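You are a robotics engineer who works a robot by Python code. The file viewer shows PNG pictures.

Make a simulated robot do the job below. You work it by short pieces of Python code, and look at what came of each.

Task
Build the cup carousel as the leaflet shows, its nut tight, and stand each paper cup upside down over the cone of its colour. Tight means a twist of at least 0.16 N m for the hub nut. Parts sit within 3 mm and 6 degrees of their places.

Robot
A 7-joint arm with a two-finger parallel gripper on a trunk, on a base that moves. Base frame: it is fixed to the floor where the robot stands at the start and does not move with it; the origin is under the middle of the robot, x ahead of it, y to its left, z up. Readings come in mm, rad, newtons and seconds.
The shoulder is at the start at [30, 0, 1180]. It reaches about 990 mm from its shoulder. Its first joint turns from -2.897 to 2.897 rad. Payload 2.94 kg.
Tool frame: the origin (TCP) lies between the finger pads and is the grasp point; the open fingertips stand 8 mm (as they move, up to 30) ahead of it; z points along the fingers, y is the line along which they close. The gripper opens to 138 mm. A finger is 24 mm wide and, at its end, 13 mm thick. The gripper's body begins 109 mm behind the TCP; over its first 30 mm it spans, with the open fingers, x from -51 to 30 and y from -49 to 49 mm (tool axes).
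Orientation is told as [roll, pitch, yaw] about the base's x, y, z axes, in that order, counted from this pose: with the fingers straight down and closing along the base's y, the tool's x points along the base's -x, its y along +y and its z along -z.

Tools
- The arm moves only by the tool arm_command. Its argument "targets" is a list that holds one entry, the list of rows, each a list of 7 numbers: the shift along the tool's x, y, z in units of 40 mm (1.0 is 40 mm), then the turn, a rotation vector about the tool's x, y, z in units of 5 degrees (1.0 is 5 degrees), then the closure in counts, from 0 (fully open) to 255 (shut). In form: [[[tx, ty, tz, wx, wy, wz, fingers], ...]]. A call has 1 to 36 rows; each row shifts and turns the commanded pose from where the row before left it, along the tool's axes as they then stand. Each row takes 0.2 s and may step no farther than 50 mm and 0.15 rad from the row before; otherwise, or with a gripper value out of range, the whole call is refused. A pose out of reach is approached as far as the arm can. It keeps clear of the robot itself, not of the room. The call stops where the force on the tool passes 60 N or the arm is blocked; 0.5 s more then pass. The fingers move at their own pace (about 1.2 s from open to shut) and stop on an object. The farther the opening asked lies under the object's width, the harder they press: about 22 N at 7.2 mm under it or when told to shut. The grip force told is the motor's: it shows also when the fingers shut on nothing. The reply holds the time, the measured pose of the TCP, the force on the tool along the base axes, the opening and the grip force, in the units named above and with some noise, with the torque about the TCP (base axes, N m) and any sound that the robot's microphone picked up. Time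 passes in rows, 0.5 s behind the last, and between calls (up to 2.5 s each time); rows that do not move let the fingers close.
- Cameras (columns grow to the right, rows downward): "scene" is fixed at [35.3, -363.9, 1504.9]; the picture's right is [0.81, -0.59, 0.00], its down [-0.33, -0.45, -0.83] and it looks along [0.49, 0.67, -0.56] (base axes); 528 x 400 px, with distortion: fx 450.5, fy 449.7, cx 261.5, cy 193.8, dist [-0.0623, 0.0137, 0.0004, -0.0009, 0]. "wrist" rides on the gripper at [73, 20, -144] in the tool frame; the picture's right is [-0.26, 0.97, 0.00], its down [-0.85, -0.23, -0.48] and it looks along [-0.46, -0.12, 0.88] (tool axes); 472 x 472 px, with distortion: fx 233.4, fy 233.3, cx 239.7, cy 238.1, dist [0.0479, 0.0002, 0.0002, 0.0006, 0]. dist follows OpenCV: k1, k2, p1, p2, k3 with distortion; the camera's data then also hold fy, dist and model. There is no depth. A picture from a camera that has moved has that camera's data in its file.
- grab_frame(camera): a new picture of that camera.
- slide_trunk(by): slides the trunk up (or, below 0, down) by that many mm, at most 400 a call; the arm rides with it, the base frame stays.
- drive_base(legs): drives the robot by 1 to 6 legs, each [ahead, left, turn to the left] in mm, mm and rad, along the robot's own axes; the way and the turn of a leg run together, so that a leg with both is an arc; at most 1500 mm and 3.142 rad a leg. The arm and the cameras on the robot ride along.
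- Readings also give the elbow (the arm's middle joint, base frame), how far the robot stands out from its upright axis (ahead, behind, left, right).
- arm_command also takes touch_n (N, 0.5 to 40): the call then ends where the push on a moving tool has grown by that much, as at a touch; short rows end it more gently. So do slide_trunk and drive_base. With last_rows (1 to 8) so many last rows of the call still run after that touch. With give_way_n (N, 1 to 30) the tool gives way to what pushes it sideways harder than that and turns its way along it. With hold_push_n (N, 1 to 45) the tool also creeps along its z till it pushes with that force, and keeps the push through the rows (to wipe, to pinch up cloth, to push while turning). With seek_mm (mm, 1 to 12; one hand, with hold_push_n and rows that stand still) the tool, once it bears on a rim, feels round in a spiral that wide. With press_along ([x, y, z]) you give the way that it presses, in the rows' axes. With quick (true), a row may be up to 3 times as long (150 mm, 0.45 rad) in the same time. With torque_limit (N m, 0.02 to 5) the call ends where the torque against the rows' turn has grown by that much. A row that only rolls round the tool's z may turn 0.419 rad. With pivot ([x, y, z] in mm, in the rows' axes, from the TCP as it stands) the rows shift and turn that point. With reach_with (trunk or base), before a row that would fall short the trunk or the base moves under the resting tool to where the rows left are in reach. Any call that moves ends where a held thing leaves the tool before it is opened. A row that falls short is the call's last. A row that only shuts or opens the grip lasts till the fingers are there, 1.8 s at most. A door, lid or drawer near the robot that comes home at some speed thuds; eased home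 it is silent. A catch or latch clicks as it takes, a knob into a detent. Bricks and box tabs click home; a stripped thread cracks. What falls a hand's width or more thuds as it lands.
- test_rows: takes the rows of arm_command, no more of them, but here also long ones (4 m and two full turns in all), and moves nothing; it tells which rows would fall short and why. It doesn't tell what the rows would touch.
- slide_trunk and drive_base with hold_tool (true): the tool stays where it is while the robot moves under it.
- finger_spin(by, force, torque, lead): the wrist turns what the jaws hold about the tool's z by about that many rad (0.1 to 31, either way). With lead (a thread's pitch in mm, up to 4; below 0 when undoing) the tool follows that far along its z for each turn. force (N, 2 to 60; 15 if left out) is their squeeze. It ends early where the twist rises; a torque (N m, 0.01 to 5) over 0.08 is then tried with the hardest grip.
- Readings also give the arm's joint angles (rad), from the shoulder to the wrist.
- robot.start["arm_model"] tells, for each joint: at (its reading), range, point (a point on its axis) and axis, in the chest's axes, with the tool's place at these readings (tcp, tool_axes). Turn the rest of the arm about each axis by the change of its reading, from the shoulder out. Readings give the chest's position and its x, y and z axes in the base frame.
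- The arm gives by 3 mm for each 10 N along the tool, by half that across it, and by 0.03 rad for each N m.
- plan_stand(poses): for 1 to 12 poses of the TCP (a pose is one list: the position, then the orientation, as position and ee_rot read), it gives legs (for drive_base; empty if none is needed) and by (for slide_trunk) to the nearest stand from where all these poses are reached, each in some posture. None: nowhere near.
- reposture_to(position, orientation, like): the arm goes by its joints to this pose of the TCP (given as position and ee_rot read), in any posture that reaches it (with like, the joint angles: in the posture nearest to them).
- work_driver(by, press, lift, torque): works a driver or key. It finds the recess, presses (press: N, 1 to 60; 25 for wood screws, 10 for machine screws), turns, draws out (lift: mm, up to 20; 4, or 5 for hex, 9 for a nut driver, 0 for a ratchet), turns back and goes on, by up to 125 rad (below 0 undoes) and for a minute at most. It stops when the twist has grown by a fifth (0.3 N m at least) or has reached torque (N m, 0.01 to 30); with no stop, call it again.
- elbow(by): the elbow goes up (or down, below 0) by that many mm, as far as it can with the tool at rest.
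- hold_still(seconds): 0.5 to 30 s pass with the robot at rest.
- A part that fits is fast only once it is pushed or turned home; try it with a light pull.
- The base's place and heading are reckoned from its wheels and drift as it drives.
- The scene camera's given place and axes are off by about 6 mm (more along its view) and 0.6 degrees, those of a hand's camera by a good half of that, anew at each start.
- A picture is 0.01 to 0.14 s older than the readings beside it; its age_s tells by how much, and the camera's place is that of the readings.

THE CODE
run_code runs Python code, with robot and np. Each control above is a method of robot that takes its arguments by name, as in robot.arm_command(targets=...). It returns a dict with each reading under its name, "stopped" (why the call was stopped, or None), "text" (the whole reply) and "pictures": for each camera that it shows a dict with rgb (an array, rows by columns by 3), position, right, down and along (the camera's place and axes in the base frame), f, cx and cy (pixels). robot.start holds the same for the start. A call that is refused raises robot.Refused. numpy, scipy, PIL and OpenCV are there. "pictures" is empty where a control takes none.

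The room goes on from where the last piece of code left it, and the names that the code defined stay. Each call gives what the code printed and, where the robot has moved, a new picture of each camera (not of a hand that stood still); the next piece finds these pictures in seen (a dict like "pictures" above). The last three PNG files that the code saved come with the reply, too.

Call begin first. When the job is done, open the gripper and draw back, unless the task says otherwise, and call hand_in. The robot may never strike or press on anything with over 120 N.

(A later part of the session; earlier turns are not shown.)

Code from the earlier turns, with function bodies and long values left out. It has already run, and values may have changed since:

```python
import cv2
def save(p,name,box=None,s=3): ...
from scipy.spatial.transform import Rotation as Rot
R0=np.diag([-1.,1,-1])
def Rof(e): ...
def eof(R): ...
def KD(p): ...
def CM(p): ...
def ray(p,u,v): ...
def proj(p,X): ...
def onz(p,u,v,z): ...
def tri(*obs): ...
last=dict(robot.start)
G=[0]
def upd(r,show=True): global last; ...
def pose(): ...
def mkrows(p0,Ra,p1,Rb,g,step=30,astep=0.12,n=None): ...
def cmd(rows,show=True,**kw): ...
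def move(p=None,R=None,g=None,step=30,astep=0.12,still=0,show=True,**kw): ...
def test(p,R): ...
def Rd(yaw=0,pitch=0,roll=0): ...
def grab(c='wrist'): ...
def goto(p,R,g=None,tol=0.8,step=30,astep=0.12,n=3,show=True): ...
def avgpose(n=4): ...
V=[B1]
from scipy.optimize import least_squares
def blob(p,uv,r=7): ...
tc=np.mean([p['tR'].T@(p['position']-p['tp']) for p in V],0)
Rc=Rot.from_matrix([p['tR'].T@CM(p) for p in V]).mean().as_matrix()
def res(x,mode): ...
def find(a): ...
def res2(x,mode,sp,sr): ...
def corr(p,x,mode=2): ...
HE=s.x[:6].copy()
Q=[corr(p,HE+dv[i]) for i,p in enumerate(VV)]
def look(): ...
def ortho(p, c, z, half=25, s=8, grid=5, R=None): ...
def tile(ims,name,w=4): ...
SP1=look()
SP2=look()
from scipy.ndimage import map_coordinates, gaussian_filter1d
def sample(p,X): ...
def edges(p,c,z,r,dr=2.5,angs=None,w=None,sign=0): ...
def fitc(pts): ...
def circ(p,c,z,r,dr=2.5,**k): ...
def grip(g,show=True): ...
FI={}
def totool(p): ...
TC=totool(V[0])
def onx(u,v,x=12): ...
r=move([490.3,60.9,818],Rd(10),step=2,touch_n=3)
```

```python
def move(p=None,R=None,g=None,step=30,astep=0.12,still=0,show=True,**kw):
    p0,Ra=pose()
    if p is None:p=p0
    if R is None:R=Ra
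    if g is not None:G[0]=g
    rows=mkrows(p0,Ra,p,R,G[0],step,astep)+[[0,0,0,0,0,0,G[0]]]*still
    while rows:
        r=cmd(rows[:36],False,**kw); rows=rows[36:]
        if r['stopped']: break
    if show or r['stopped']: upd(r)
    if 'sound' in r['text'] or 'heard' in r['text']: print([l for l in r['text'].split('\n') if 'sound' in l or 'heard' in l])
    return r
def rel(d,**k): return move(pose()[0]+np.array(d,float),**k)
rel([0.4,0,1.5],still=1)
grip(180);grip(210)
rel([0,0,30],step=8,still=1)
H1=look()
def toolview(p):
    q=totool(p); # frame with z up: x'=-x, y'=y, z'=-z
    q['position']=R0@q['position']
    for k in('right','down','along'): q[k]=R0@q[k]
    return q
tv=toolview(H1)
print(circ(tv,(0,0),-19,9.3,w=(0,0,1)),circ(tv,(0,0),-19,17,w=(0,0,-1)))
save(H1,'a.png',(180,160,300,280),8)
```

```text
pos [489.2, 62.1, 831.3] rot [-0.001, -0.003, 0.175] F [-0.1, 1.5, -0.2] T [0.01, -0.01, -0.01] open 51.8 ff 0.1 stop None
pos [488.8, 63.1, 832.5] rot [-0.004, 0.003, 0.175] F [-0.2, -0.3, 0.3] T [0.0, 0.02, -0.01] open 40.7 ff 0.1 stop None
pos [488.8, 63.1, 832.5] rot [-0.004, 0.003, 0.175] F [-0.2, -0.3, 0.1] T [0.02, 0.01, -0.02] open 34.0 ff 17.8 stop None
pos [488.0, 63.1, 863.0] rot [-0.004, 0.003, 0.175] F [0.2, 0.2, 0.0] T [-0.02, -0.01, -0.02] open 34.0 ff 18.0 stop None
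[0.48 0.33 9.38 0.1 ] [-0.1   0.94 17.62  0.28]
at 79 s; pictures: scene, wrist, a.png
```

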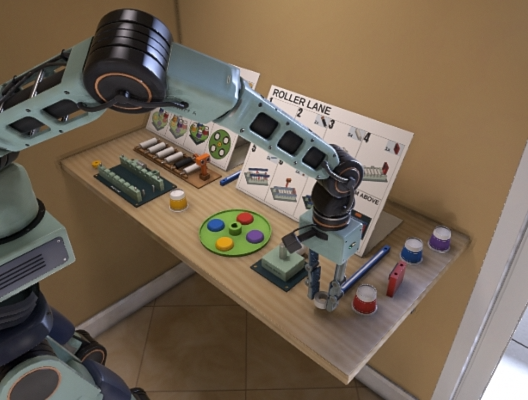

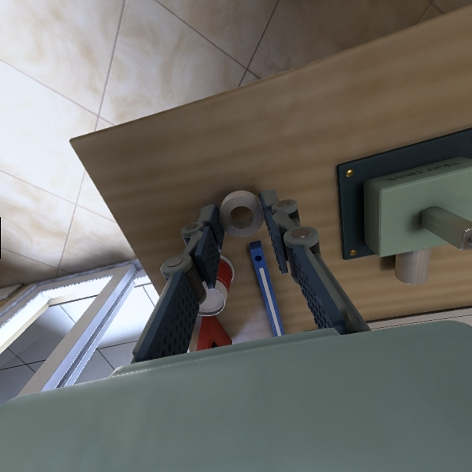

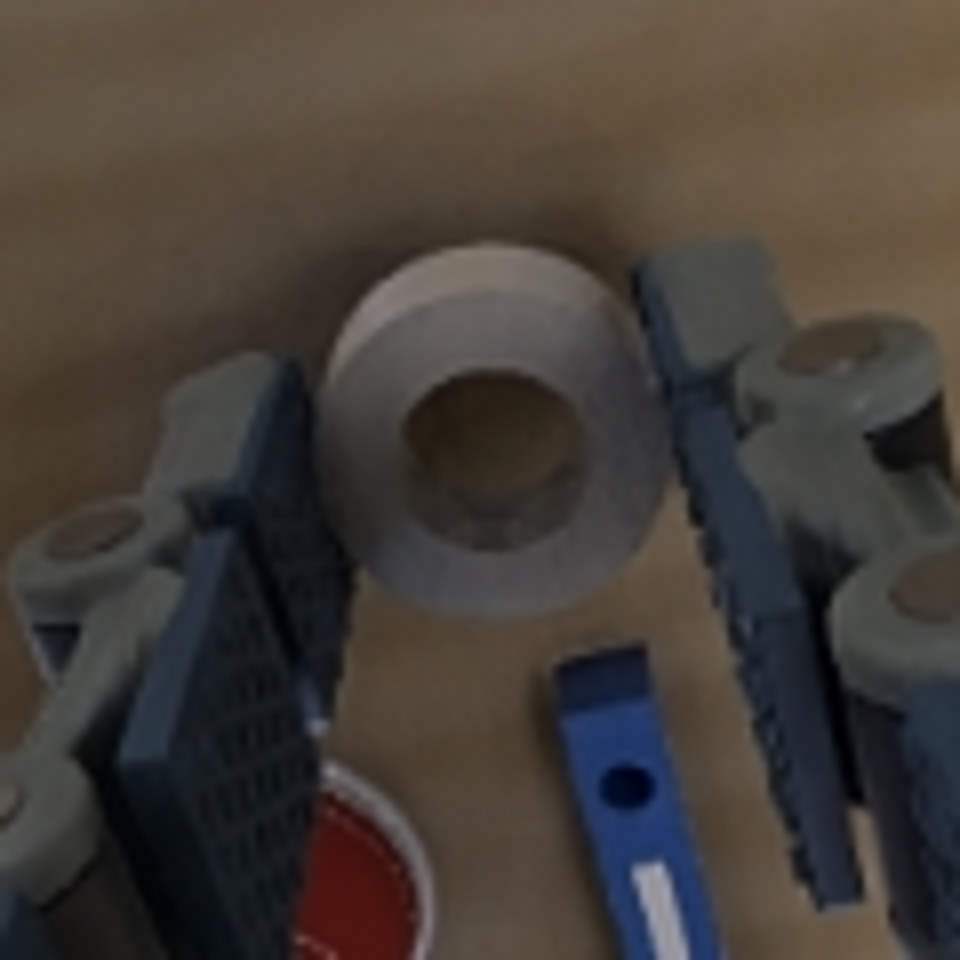

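```python
SH=np.array([505.4,209.0])
rel([0,0,70])
off=Rd(10)@R0@np.array([0.5,0.3,0])
goto([SH[0]-off[0],SH[1]-off[1],918],Rd(10),tol=0.6)
H2=look()
def inhand(p,c,z,r,**k):
    x=circ(toolview(p),c,z,r,**k); return x
def t2w(p,v):
    # toolview point -> world using the corrected camera pose of picture p
    tv=toolview(p); return p['position']+CM(p)@(CM(tv).T@(np.array(v,float)-tv['position']))
print(t2w(H2,[0.5,0.3,-32]))
def screws(p):
    out=[]
    for X in s_scr:
        b=blob(p,proj(p,X)[0],9)
        if b is not None: out.append((onz(p,*b,X[2])-X)[:2])
    return np.round(out,1)
s_scr=np.array([[473.,157.,805.7],[457.3,247.,805.5],[537.6,261.,805.7],[553.4,170.9,805.6]])
print(screws(H2))
save(H2,'a.png',(160,100,330,270),6)
```

```text
pos [491.5, 62.5, 934.6] rot [-0.004, 0.003, 0.175] F [0.1, 0.3, -0.1] T [0.0, -0.02, 0.0] open 34.0 ff 18.5 stop None
pos [505.8, 208.1, 916.0] rot [0.0, -0.003, 0.175] F [0.1, -0.4, -0.1] T [0.03, 0.01, 0.01] open 34.0 ff 18.3 stop None
[506.39340333 208.74482083 884.12147564]
[[-0.4 -0.1]
 [-0.4 -0.5]]
at 84 s; pictures: scene, wrist, a.png
```

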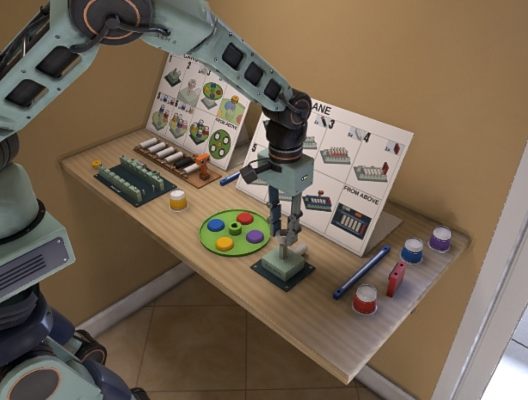

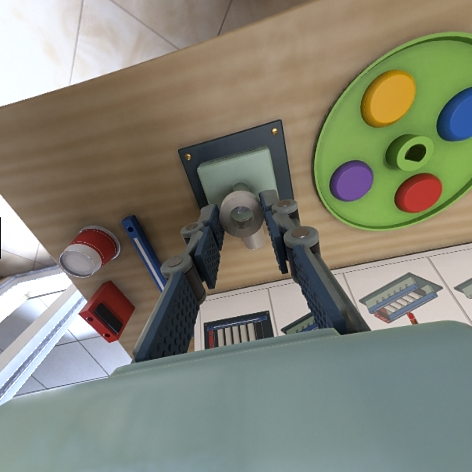

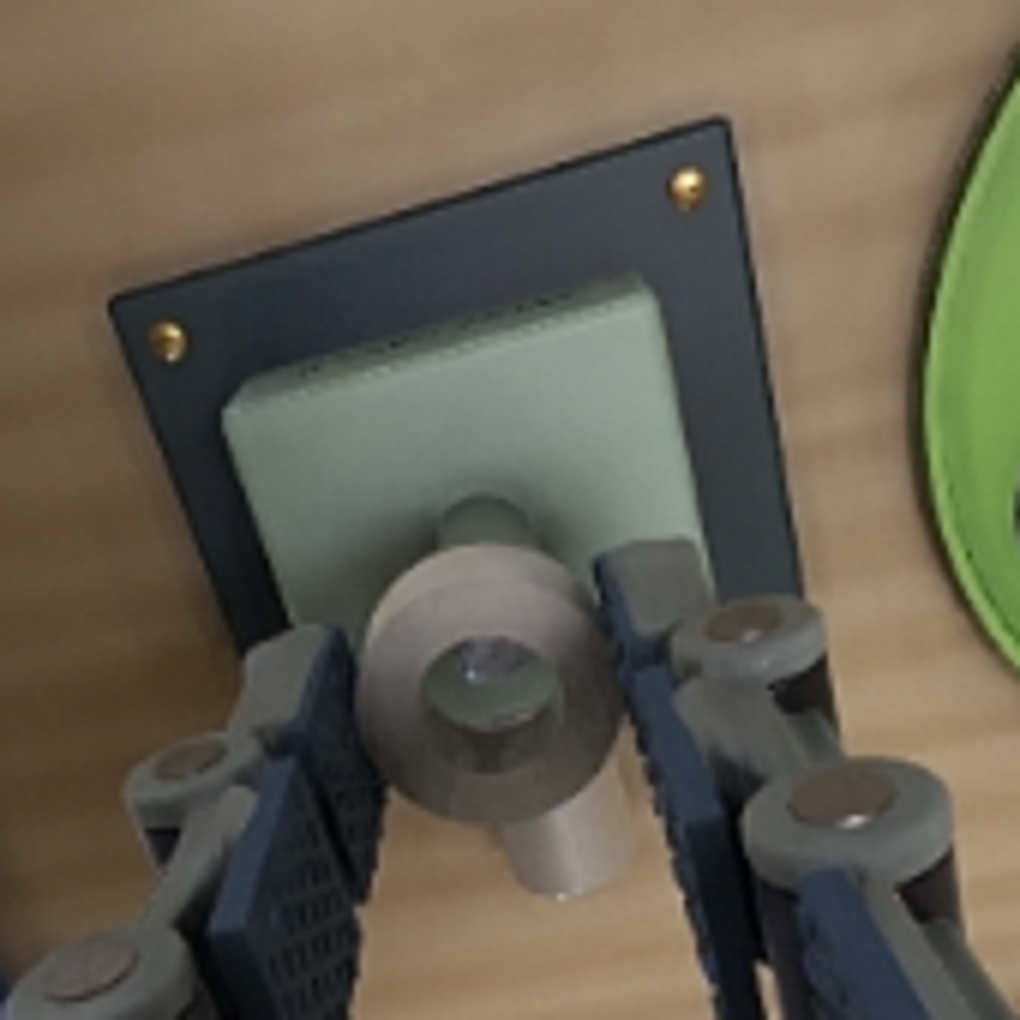

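```python
rel([-1.2,0,-8],step=3,still=1)
H3=look();print(t2w(H3,[0.5,0.3,-32]),screws(H3))
save(H3,'a.png',(190,160,290,260),8)
```

```text
pos [503.4, 209.2, 907.2] rot [0.0, -0.003, 0.175] F [-0.7, 1.1, 0.3] T [-0.01, 0.03, -0.03] open 34.0 ff 17.9 stop None
[504.42442875 209.7490344  875.58099429] [[-0.1  0.2]
 [-0.1 -0.1]]
at 85 s; pictures: scene, wrist, a.png
```

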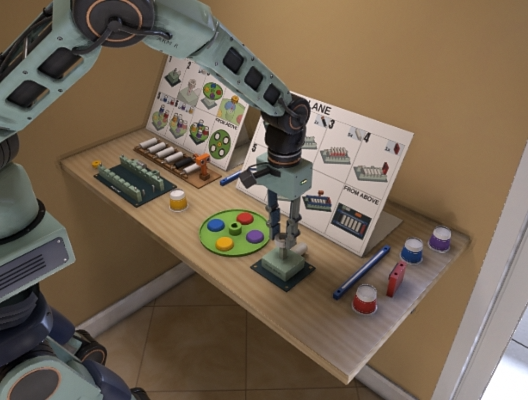

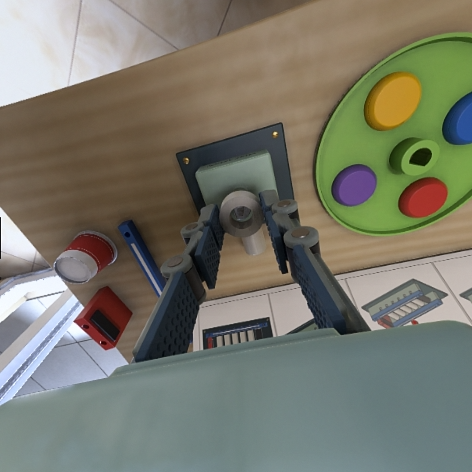

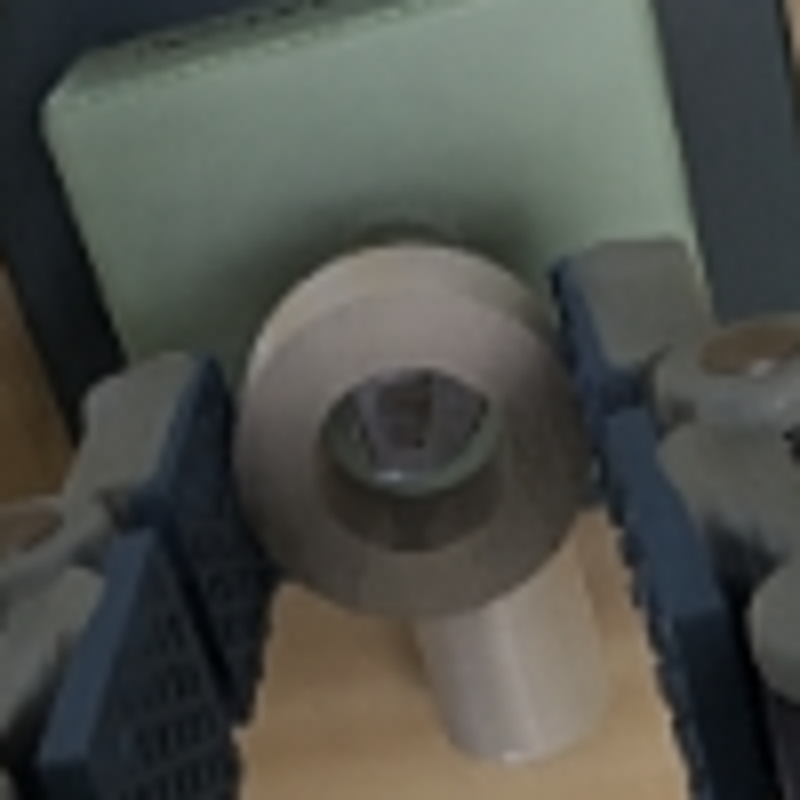

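```python
rel([0.7,-0.7,-3],step=2,touch_n=4)
r=rel([0,0,-45],step=2,touch_n=4)
H4=look();print(t2w(H4,[0.5,0.3,-32]),screws(H4),last['wrist_force'])
save(H4,'a.png',(190,160,290,260),8)
```

```text
pos [505.0, 208.6, 905.1] rot [0.0, -0.003, 0.175] F [0.6, 0.0, 0.3] T [0.01, 0.0, 0.01] open 34.0 ff 18.0 stop None
pos [504.3, 207.7, 866.2] rot [0.0, -0.003, 0.175] F [-0.4, -0.3, -0.3] T [-0.01, 0.01, -0.02] open 34.0 ff 18.0 stop stopped in row 23: the force on the tool changed by as much as was asked; the commanded pose now lies on the row's line, as far along as the tool got
[505.24049204 208.33814764 833.98527427] [[-0.2 -0.5]
 [-0.3 -0.4]] [-0.1, -0.2, -0.7]
at 92 s; pictures: scene, wrist, a.png
```

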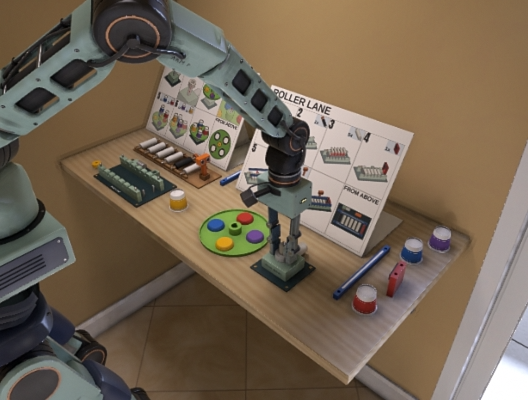

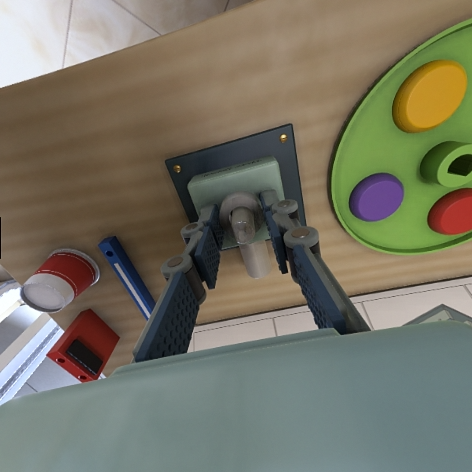

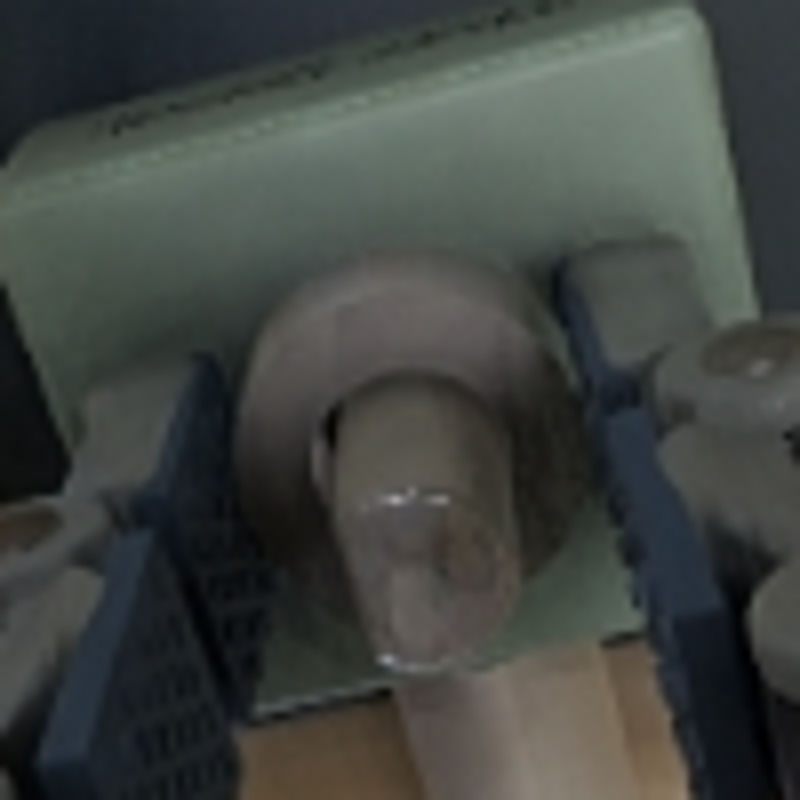

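```python
grip(160)
rel([0,0,70],step=15)
A1=look()
goto([488,376,930],Rd(10));T2=look()
goto([545,366,900],Rd(10));T3=look()
goto([488,376,900],Rd(100));T4=look()
goto([488,376,900],Rd(55));T5=look()
TT=[T2,T3,T4,T5,Q[8]]
for z in (822,824,826):
    print(z,[circ(p,(488.5,376.3),z,17.5)[:3].tolist() for p in TT])
tile([ortho(q,(488.5,376.3),824,25,8) for q in TT[:4]],'a.png')
save(A1,'b.png',(160,100,330,270),5)
```

```text
pos [504.1, 207.7, 865.0] rot [-0.001, -0.005, 0.175] F [0.1, 0.3, -0.2] T [0.0, 0.04, 0.0] open 51.0 ff 0.0 stop None
pos [506.4, 206.8, 935.1] rot [-0.001, -0.005, 0.175] F [0.5, 0.5, 1.0] T [-0.01, 0.01, -0.03] open 51.0 ff 0.0 stop None
pos [488.3, 375.0, 928.7] rot [-0.01, 0.001, 0.176] F [-0.9, -0.3, 0.9] T [0.01, 0.02, 0.0] open 51.0 ff 0.1 stop None
pos [545.9, 365.4, 902.1] rot [-0.003, -0.005, 0.173] F [-0.9, 0.0, -0.9] T [-0.01, 0.0, 0.0] open 51.0 ff 0.0 stop None
pos [488.2, 375.9, 900.1] rot [0.0, -0.002, 1.744] F [0.2, 0.1, 0.5] T [-0.02, 0.01, -0.01] open 51.0 ff 0.1 stop None
pos [488.1, 375.3, 900.2] rot [-0.001, 0.001, 0.96] F [-0.4, 0.4, -0.3] T [-0.02, 0.0, 0.01] open 51.0 ff 0.0 stop None
822 [[488.32, 376.24, 17.2], [489.59, 376.32, 15.28], [488.28, 376.14, 16.02], [489.16, 376.58, 15.92], [489.28, 375.66, 15.71]]
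824 [[489.61, 376.09, 15.65], [489.45, 376.28, 15.14], [488.3, 375.53, 15.89], [488.67, 376.13, 15.77], [488.87, 375.87, 15.61]]
826 [[489.03, 376.15, 15.53], [489.33, 376.23, 15.0], [488.24, 374.89, 15.75], [488.19, 375.72, 15.63], [488.47, 376.07, 15.51]]
at 109 s; pictures: scene, wrist, a.png, b.png
```

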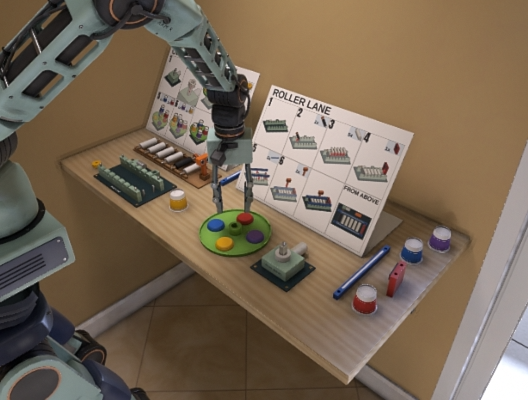

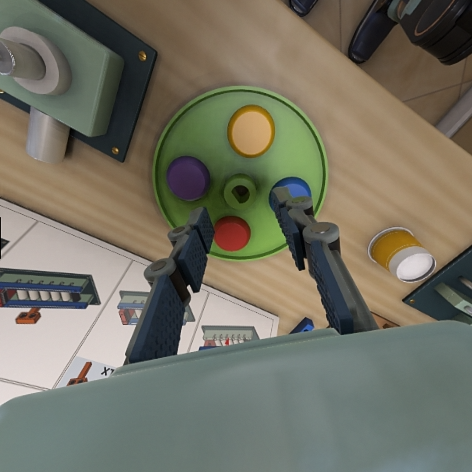

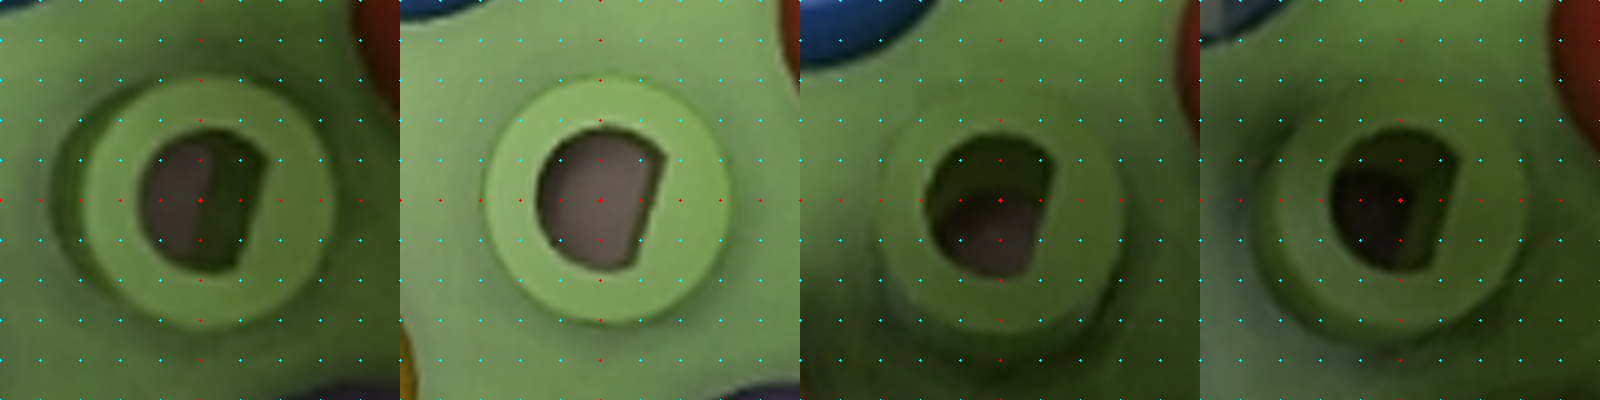

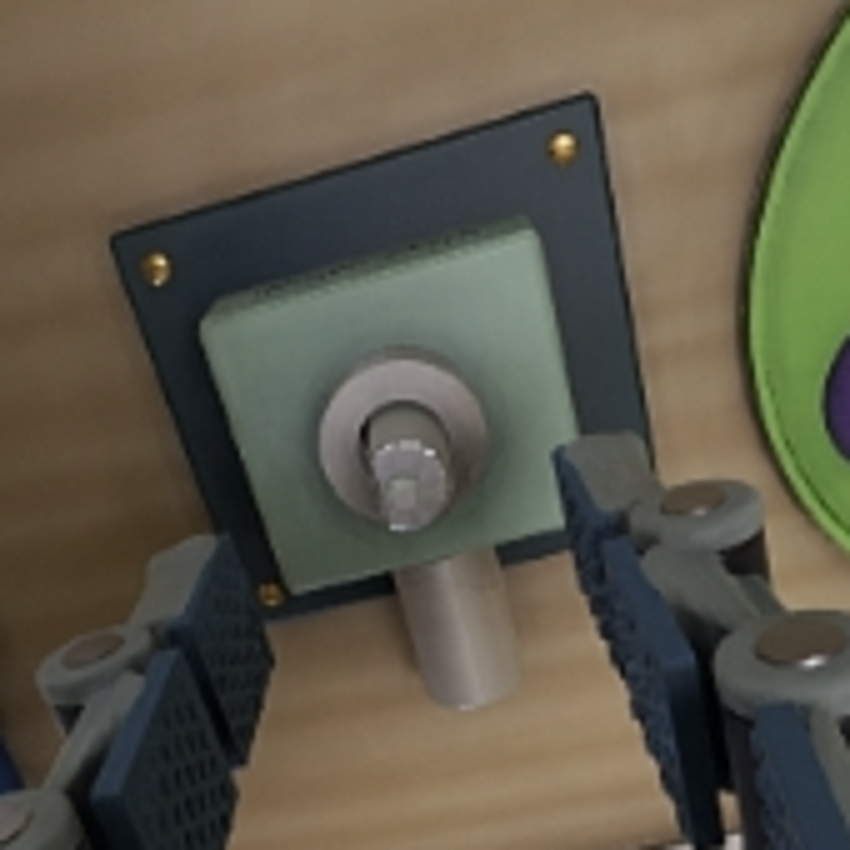

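```python
def flat(p,c,z,ang,d,half=5,dr=2.5,w=None):
    for it in range(2):
        n=np.array([np.cos(np.radians(ang)),np.sin(np.radians(ang))]);t=np.array([-n[1],n[0]])
        ss=np.linspace(-half,half,21);rr=np.arange(d-dr,d+dr,0.05)
        XY=np.array(c[:2])+ss[:,None,None]*t+rr[None,:,None]*n
        v=sample(p,np.c_[XY.reshape(-1,2),np.full(XY.size//2,z)]).reshape(len(ss),len(rr),3)
        g=gaussian_filter1d(v,6,axis=1,order=1,mode='nearest'); g=np.linalg.norm(g,axis=2) if w is None else g@np.array(w,float)
        k=rr[g.argmax(1)];a,b=np.polyfit(ss,k,1);ang-=np.degrees(np.arctan(a));d=b
    return round(ang,1),round(d,2)
hc=[]
for p in TT:
    c=circ(p,(489,376),825,9,angs=np.arange(45,285,5),w=(0,1,0));hc.append(c)
    print(c,flat(p,c,825,-16,5.8,w=(0,1,0)))
for p in (Q[0],Q[1],Q[2],Q[3],Q[7]):
    c=circ(p,SH,871,8.3,angs=np.arange(-10,210,5),w=(0,0,-1))
    print(c,flat(p,c,871,-80,5,w=(0,0,-1)))
for z in (812,815,818):
  for p in (T2,T3,Q[8]):
    cs=[]
    for a in (29,119,209,299):
        c=circ(p,np.array([489,376])+56*np.array([np.cos(np.radians(a)),np.sin(np.radians(a))]),z,21,dr=3.5);cs.append(c)
    cs=np.array(cs);m=cs[:,:2].mean(0);d=cs[:,:2]-m
    print(z,m.round(1),np.degrees(np.arctan2(d[:,1],d[:,0])).round(1),np.linalg.norm(d,axis=1).round(1),cs[:,2])
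tile([ortho(q,(489,376),813,110,3,grid=10) for q in (T3,Q[8])],'a.png',2)
```

```text
[489.44 376.09   9.13   0.09] (np.float64(-16.2), np.float64(5.78))
[489.41 376.34   9.1    0.08] (np.float64(-17.1), np.float64(5.62))
[488.21 375.22   9.08   0.08] (np.float64(-14.6), np.float64(5.8))
[488.51 375.98   9.1    0.08] (np.float64(-15.7), np.float64(5.77))
[488.79 375.94   9.13   0.1 ] (np.float64(-15.2), np.float64(5.65))
[505.39 208.61   8.05   0.16] (np.float64(-77.9), np.float64(4.17))
[505.32 208.8    7.91   0.1 ] (np.float64(-81.7), np.float64(4.44))
[505.41 208.9    7.92   0.1 ] (np.float64(-79.9), np.float64(4.4))
[505.26 208.88   7.91   0.09] (np.float64(-80.5), np.float64(4.39))
[505.64 208.45   8.25   0.18] (np.float64(-79.8), np.float64(3.84))
812 [489.6 375.8] [  29.3  120.4 -153.5  -60.4] [55.3 53.6 54.7 56.2] [18.33 21.82 20.65 19.79]
812 [489.7 375.7] [  29.6  119.4 -152.   -61.3] [55.9 52.9 55.3 54.6] [19.12 21.7  18.9  18.85]
812 [489.  375.9] [  28.   120.2 -153.8  -61.2] [55.4 54.  54.1 55.6] [18.86 21.86 20.98 18.84]
815 [488.7 375.6] [  29.5  120.2 -153.8  -60.9] [54.9 53.2 53.9 56.3] [18.12 21.58 20.42 20.57]
815 [489.1 376.4] [  28.7  118.8 -151.   -61.5] [54.9 54.8 54.6 54.6] [18.66 18.6  18.7  18.65]
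815 [488.3 375.8] [  28.3  119.9 -152.9  -60.7] [55.2 53.8 54.7 54.8] [18.66 21.66 19.95 18.6 ]
818 [488.4 375.7] [  29.8  120.6 -154.   -60.2] [54.3 52.9 53.7 56.4] [18.3  21.33 20.18 21.24]
818 [488.9 376.3] [  28.8  118.8 -151.1  -61.4] [54.1 54.1 53.9 53.9] [18.4  18.34 18.44 18.34]
818 [487.7 376. ] [  28.4  119.9 -152.7  -60.6] [54.7 53.3 54.3 54.3] [18.51 21.45 19.62 18.48]
at 109 s; pictures: a.png
```

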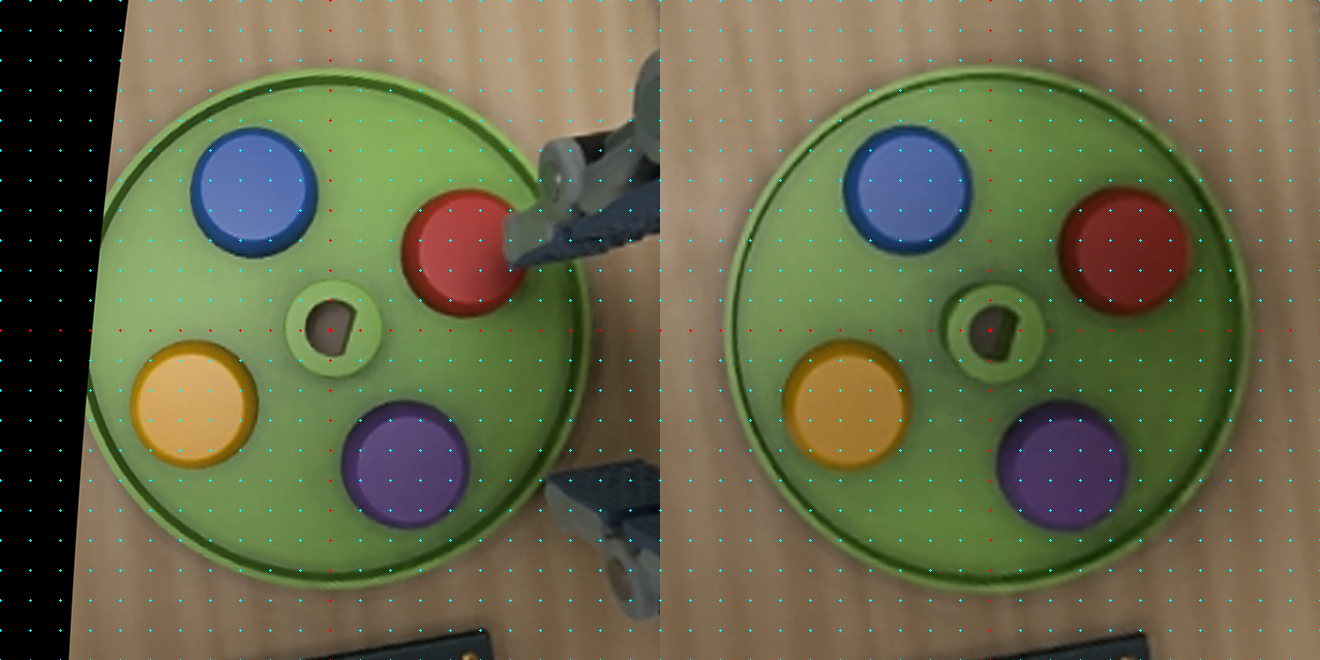

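```python
grip(165)
goto([488.7,375.8,865],Rd(73.7),tol=0.6)
H=look(); print(circ(H,(489,376),825,9,angs=np.arange(45,285,5),w=(0,1,0)),t2w(H,[0,0.3,-40]))
save(H,'a.png',(160,130,330,300),5)
```

```text
pos [488.1, 375.4, 900.1] rot [-0.001, 0.001, 0.96] F [0.9, 0.1, 0.3] T [-0.01, 0.04, 0.01] open 48.9 ff 0.0 stop None
pos [488.7, 376.2, 864.9] rot [-0.006, -0.001, 1.283] F [-0.5, -0.2, -0.7] T [0.01, 0.01, 0.01] open 48.9 ff 0.1 stop None
[488.67 375.29   9.03   0.  ] [488.91795029 377.23734367 824.87228713]
at 113 s; pictures: scene, wrist, a.png
```

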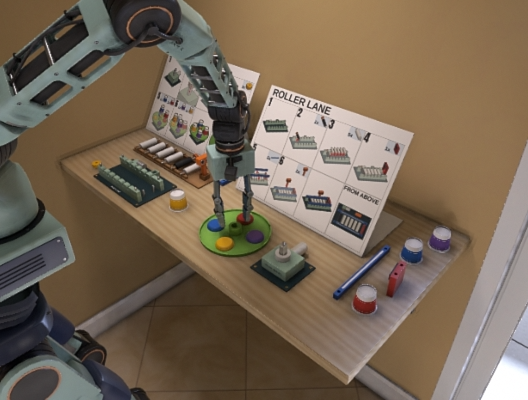

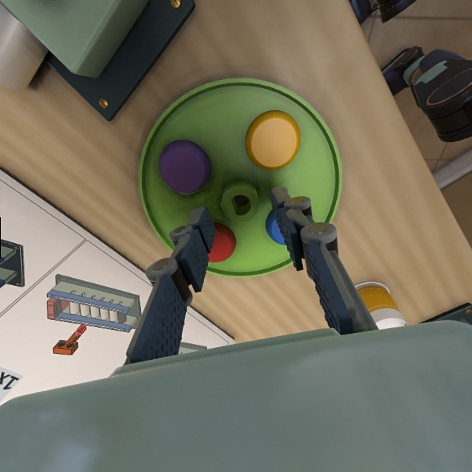

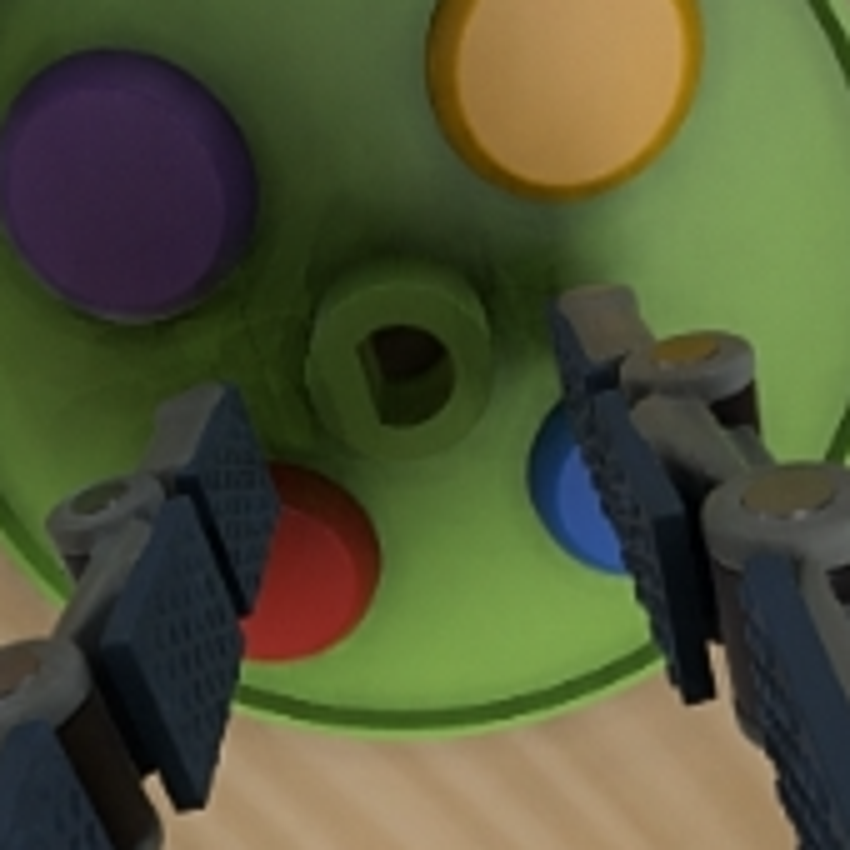

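```python
rel([0,-1.0,-15],step=4,touch_n=3)
rel([0,0,-11],step=2,touch_n=3)
H=look(); print(circ(H,(489,376),825,9,angs=np.arange(45,285,5),w=(0,1,0)),t2w(H,[0,0.3,-14]),last['position'],last['ee_rot'])
```

```text
pos [488.1, 376.8, 850.0] rot [-0.005, -0.001, 1.283] F [0.6, 0.4, -0.1] T [-0.03, -0.01, 0.01] open 48.9 ff 0.1 stop None
pos [486.7, 376.6, 838.5] rot [-0.006, -0.001, 1.283] F [-1.0, 0.5, 0.3] T [0.01, 0.0, 0.03] open 48.9 ff 0.0 stop None
[487.74 375.68   9.1    0.09] [487.12738447 377.29235977 824.9169037 ] [486.6, 376.4, 838.6] [-0.006, -0.001, 1.283]
at 117 s; pictures: scene, wrist
```

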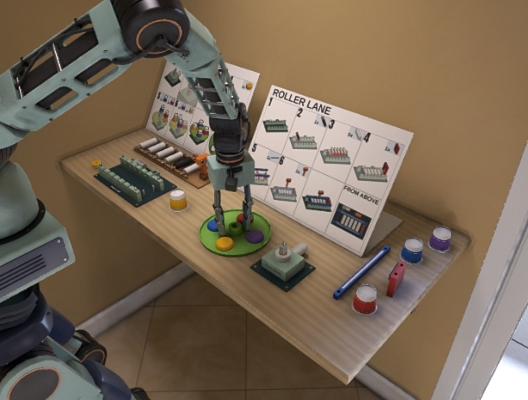

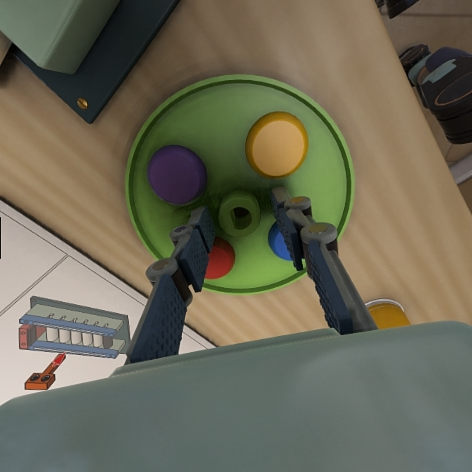

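```python
rel([0.5,-1.2,0],still=1)
grip(185);grip(225)
print(last['position'])
rel([0,0,20],step=4,still=2)
H5=look();tv=toolview(H5)
c=circ(tv,(0,0),-13.5,9,angs=np.arange(-20,220,5),w=(0,1,0));print(c,flat(tv,c,-13.5,-90,5.8,w=(0,1,0)),last['wrist_force'])
tile([ortho(tv,(0,0),-13.5,25,10)],'a.png',1)
```

```text
pos [487.3, 373.5, 839.6] rot [-0.006, -0.001, 1.283] F [-0.1, 0.7, -0.5] T [0.01, 0.01, 0.03] open 48.9 ff 0.0 stop None
pos [487.4, 373.5, 839.6] rot [-0.005, -0.002, 1.292] F [0.0, -0.2, 0.3] T [-0.01, 0.01, -0.01] open 38.3 ff 0.2 stop None
pos [487.3, 373.5, 839.6] rot [-0.005, -0.002, 1.292] F [0.1, 0.1, 0.1] T [-0.01, -0.08, 0.04] open 32.0 ff 22.2 stop None
[487.3, 373.5, 839.6]
pos [487.3, 374.6, 858.9] rot [-0.005, -0.002, 1.292] F [0.1, 0.2, -0.4] T [0.03, -0.02, 0.0] open 32.0 ff 21.2 stop None
[0.68 0.41 9.06 0.1 ] (np.float64(-67.8), np.float64(5.09)) [0.0, -0.2, -0.9]
at 121 s; pictures: scene, wrist, a.png
```

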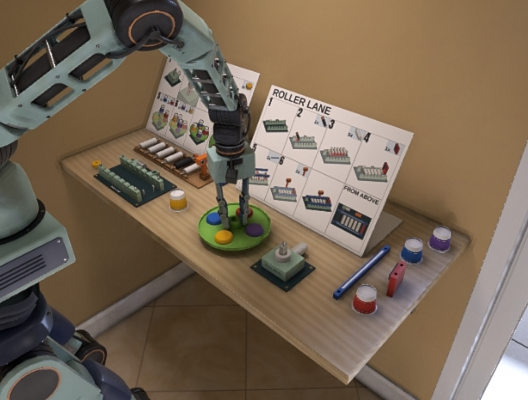

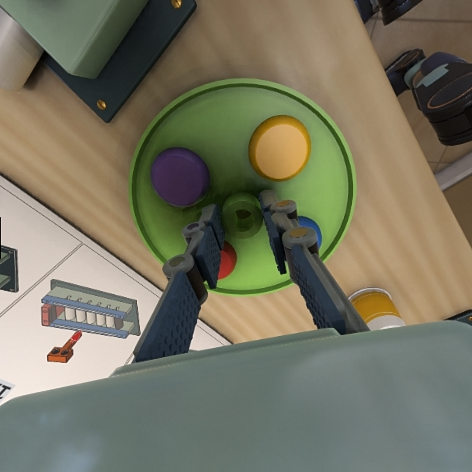

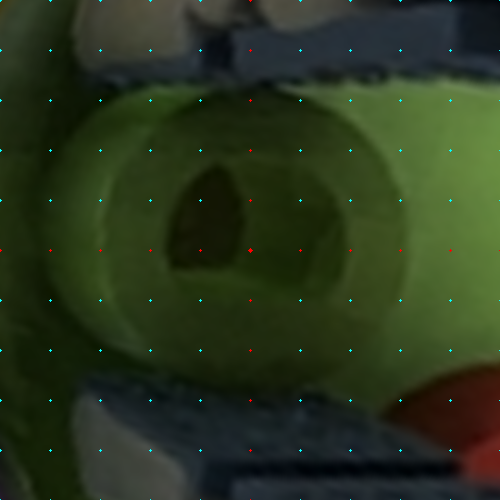

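```python
def cones_inhand(H):
    tv=toolview(H)
    for a in (135,225):
        c=circ(tv,55*np.array([np.cos(np.radians(a)),np.sin(np.radians(a))])+[0.7,0.4],-25.5,18.7,dr=1.5,angs=np.arange(90,270,5));d=c[:2]-[0.68,0.41]
        print(c,np.degrees(np.arctan2(d[1],d[0])).round(1),np.linalg.norm(d).round(1))
    print('rim',circ(tv,(0.7,0.4),-28,87,dr=2,angs=np.r_[np.arange(95,265,4),np.arange(-20,30,4)],w=(0,-1,1)))
cones_inhand(H5)
tile([ortho(toolview(H5),(0,0),-25.5,100,4,grid=10)],'a.png',1)
rel([0,0,85],step=15)
off=Rd(10)@R0@np.array([0.7,0.4,0])
goto([SH[0]-off[0],SH[1]-off[1],935],Rd(10),step=15,astep=0.08,tol=0.6)
H6=look();cones_inhand(H6)
print(t2w(H6,[0.7,0.4,-39]))
save(H6,'b.png',(190,160,290,260),8)
```

```text
[-41.03  39.88  17.81   0.28] 136.6 57.4
[-40.12 -37.36  18.4    0.41] -137.2 55.6
rim [ 0.55  0.98 87.34  0.02]
pos [488.6, 377.0, 944.9] rot [-0.005, -0.002, 1.292] F [0.3, 0.0, -0.7] T [-0.02, 0.02, 0.01] open 32.0 ff 21.5 stop None
pos [504.0, 210.1, 935.8] rot [0.004, 0.002, 0.171] F [-0.4, -0.3, -1.0] T [0.0, 0.01, -0.02] open 32.0 ff 22.0 stop None
[-41.36  39.89  17.54   0.38] 136.8 57.7
[-42.27 -37.06  16.72   0.39] -138.9 57.0
rim [ 0.49  0.95 87.29  0.1 ]
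[504.7787899  210.90587145 896.10463316]
at 128 s; pictures: scene, wrist, a.png, b.png
```

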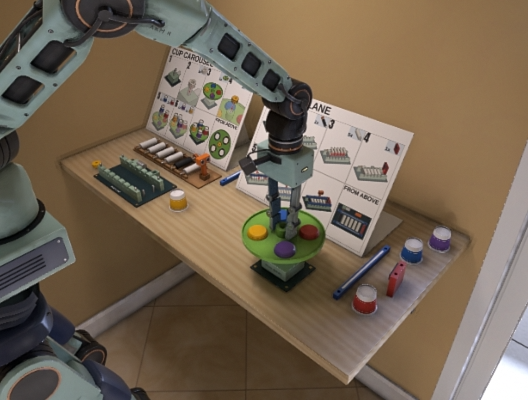

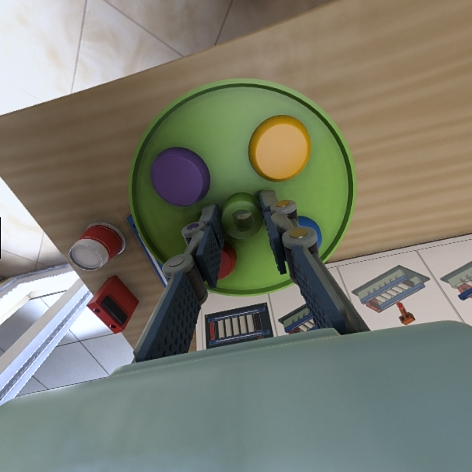

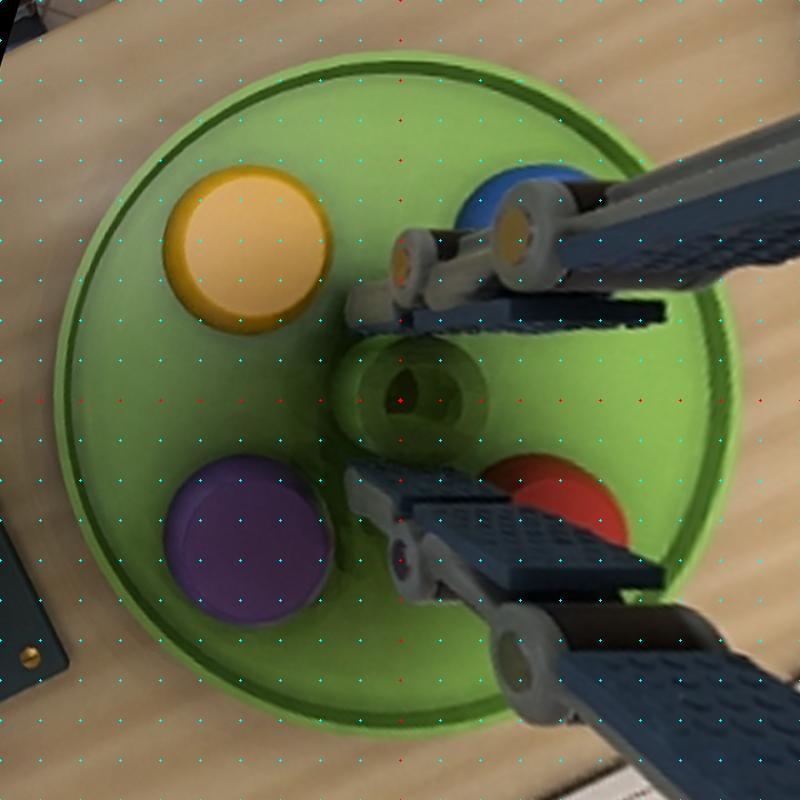

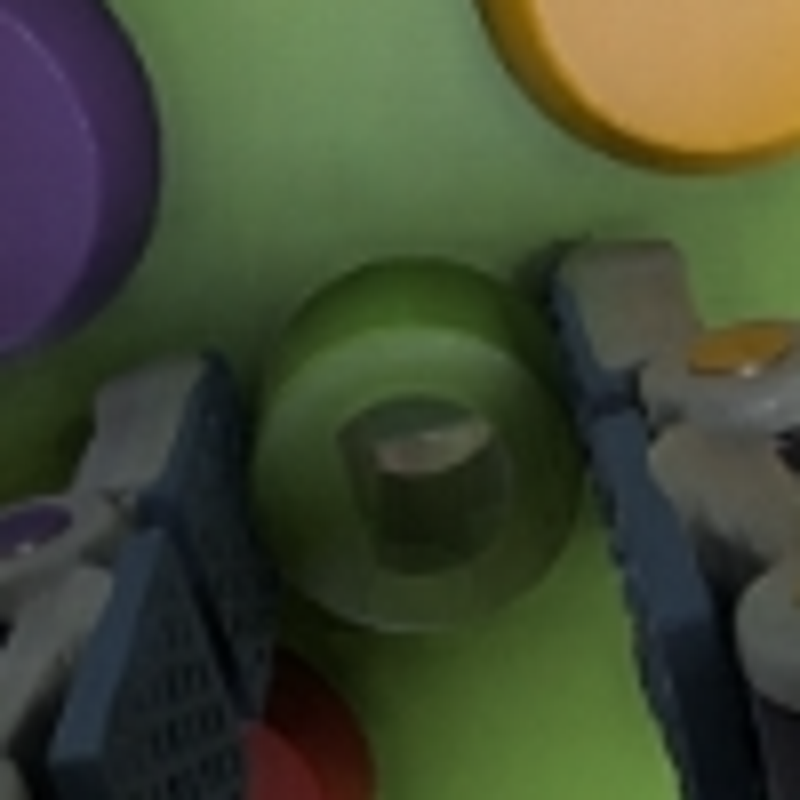

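```python
def servo_down(v,tgt,zs,touch=4,step=2,gain=0.7):
    # v: toolview point; tgt: world xy; zs: TCP heights
    for z in zs:
        H=look(); w=t2w(H,v); e=np.array(tgt)-w[:2]
        print('err',e.round(1),'z',last['position'][2],'F',last['wrist_force'])
        r=rel([*(gain*e),z-last['position'][2]],step=step,touch_n=touch,show=False)
        if r['stopped']: break
    H=look(); w=t2w(H,v); print('end err',(np.array(tgt)-w[:2]).round(1),w.round(1),last['position'],last['ee_rot'],last['wrist_force'])
    return H
H=servo_down([0.7,0.4,-39],SH,[926,920,916,913])
save(H,'b.png',(190,160,290,260),8)
```

```text
err [ 0.6 -1.9] z 935.8 F [-0.5, 0.0, -0.6]
err [-1.4  1.3] z 923.8 F [0.4, 0.4, -0.8]
err [-0.1 -0.4] z 919.7 F [-0.6, -0.1, -1.2]
err [0.3 0.3] z 917.0 F [0.2, -0.2, -0.7]
end err [-0.6  0.8] [506.  208.2 872.7] [505.1, 207.1, 912.4] [0.004, 0.002, 0.171] [0.2, -0.1, -0.8]
at 135 s; pictures: scene, wrist, b.png
```

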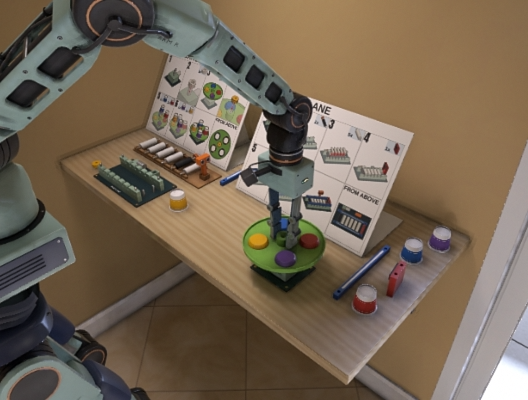

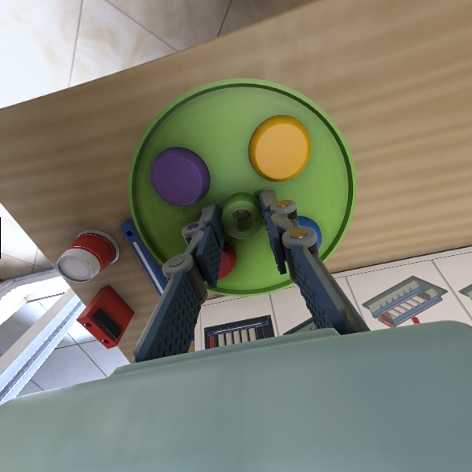

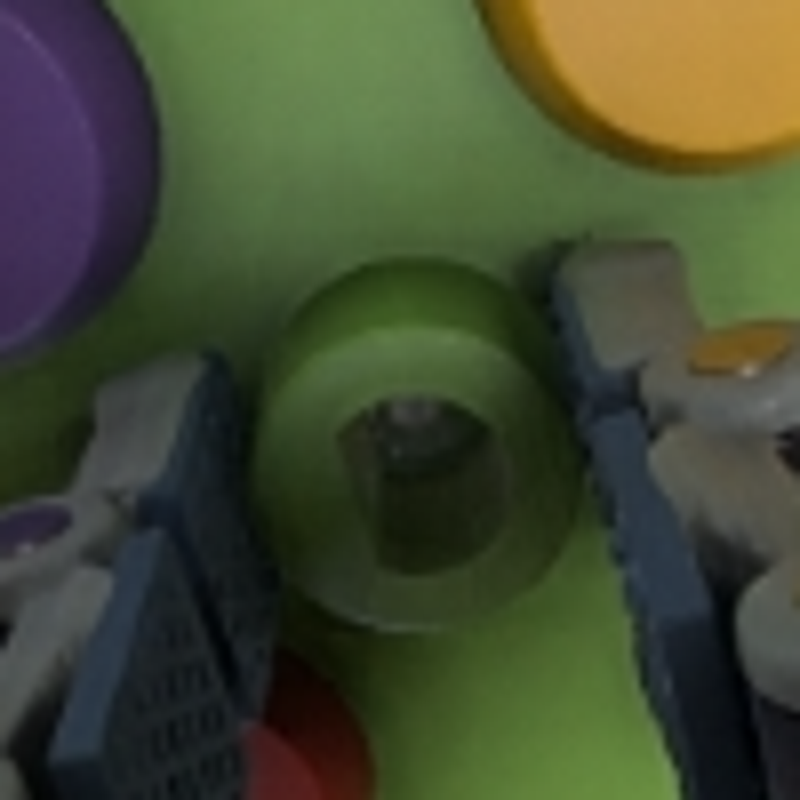

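```python
r=rel([-0.3,0.5,-4],step=1,touch_n=4)
if not r['stopped']: r=rel([0,0,-26],step=2,touch_n=4)
H=look();print(t2w(H,[0.7,0.4,-39]),last['wrist_force'],last['ft_torque'])
save(H,'b.png',(190,160,290,260),8)
```

```text
pos [504.5, 207.8, 908.6] rot [0.004, 0.002, 0.171] F [-0.3, -1.4, -0.4] T [-0.05, 0.0, 0.0] open 32.0 ff 22.1 stop None
pos [503.8, 206.5, 890.4] rot [0.002, 0.005, 0.168] F [-1.5, -1.3, -2.1] T [-0.06, 0.01, 0.01] open 32.0 ff 21.9 stop stopped in row 11: the force on the tool changed by as much as was asked; the commanded pose now lies on the row's line, as far along as the tool got
[504.7849294  207.86274541 851.24110177] [-2.4, -2.5, -1.9] [-0.04, 0.06, -0.01]
at 139 s; pictures: scene, wrist, b.png
```

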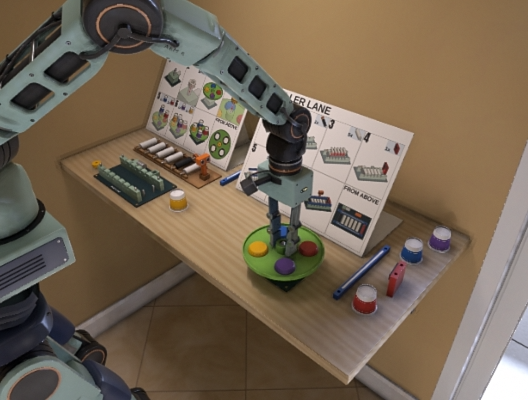

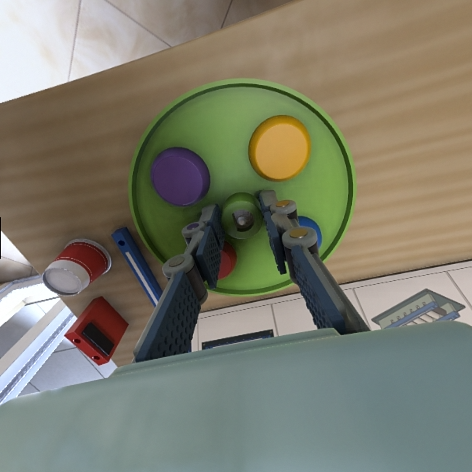

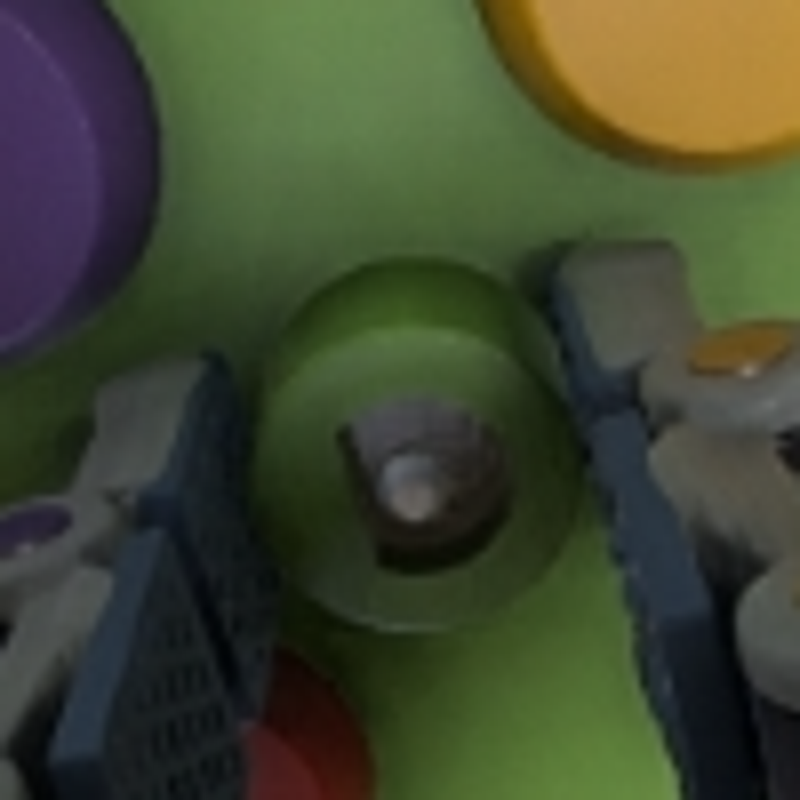

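```python
r=rel([-0.5,-0.5,-7],step=1,touch_n=8)
H=look();print(t2w(H,[0.7,0.4,-39]),last['position'],last['wrist_force'],last['ft_torque'])
save(H,'b.png',(190,160,290,260),8)
```

```text
pos [505.3, 208.2, 888.2] rot [0.003, 0.003, 0.168] F [0.6, -1.3, 0.8] T [-0.03, -0.02, 0.02] open 32.0 ff 21.7 stop stopped in row 8: the force on the tool changed by as much as was asked; the commanded pose now lies on the row's line, as far along as the tool got
[505.36898628 208.88400285 848.6840956 ] [505.3, 208.3, 888.2] [0.5, 0.5, -0.1] [-0.04, -0.05, 0.02]
at 142 s; pictures: scene, wrist, b.png
```

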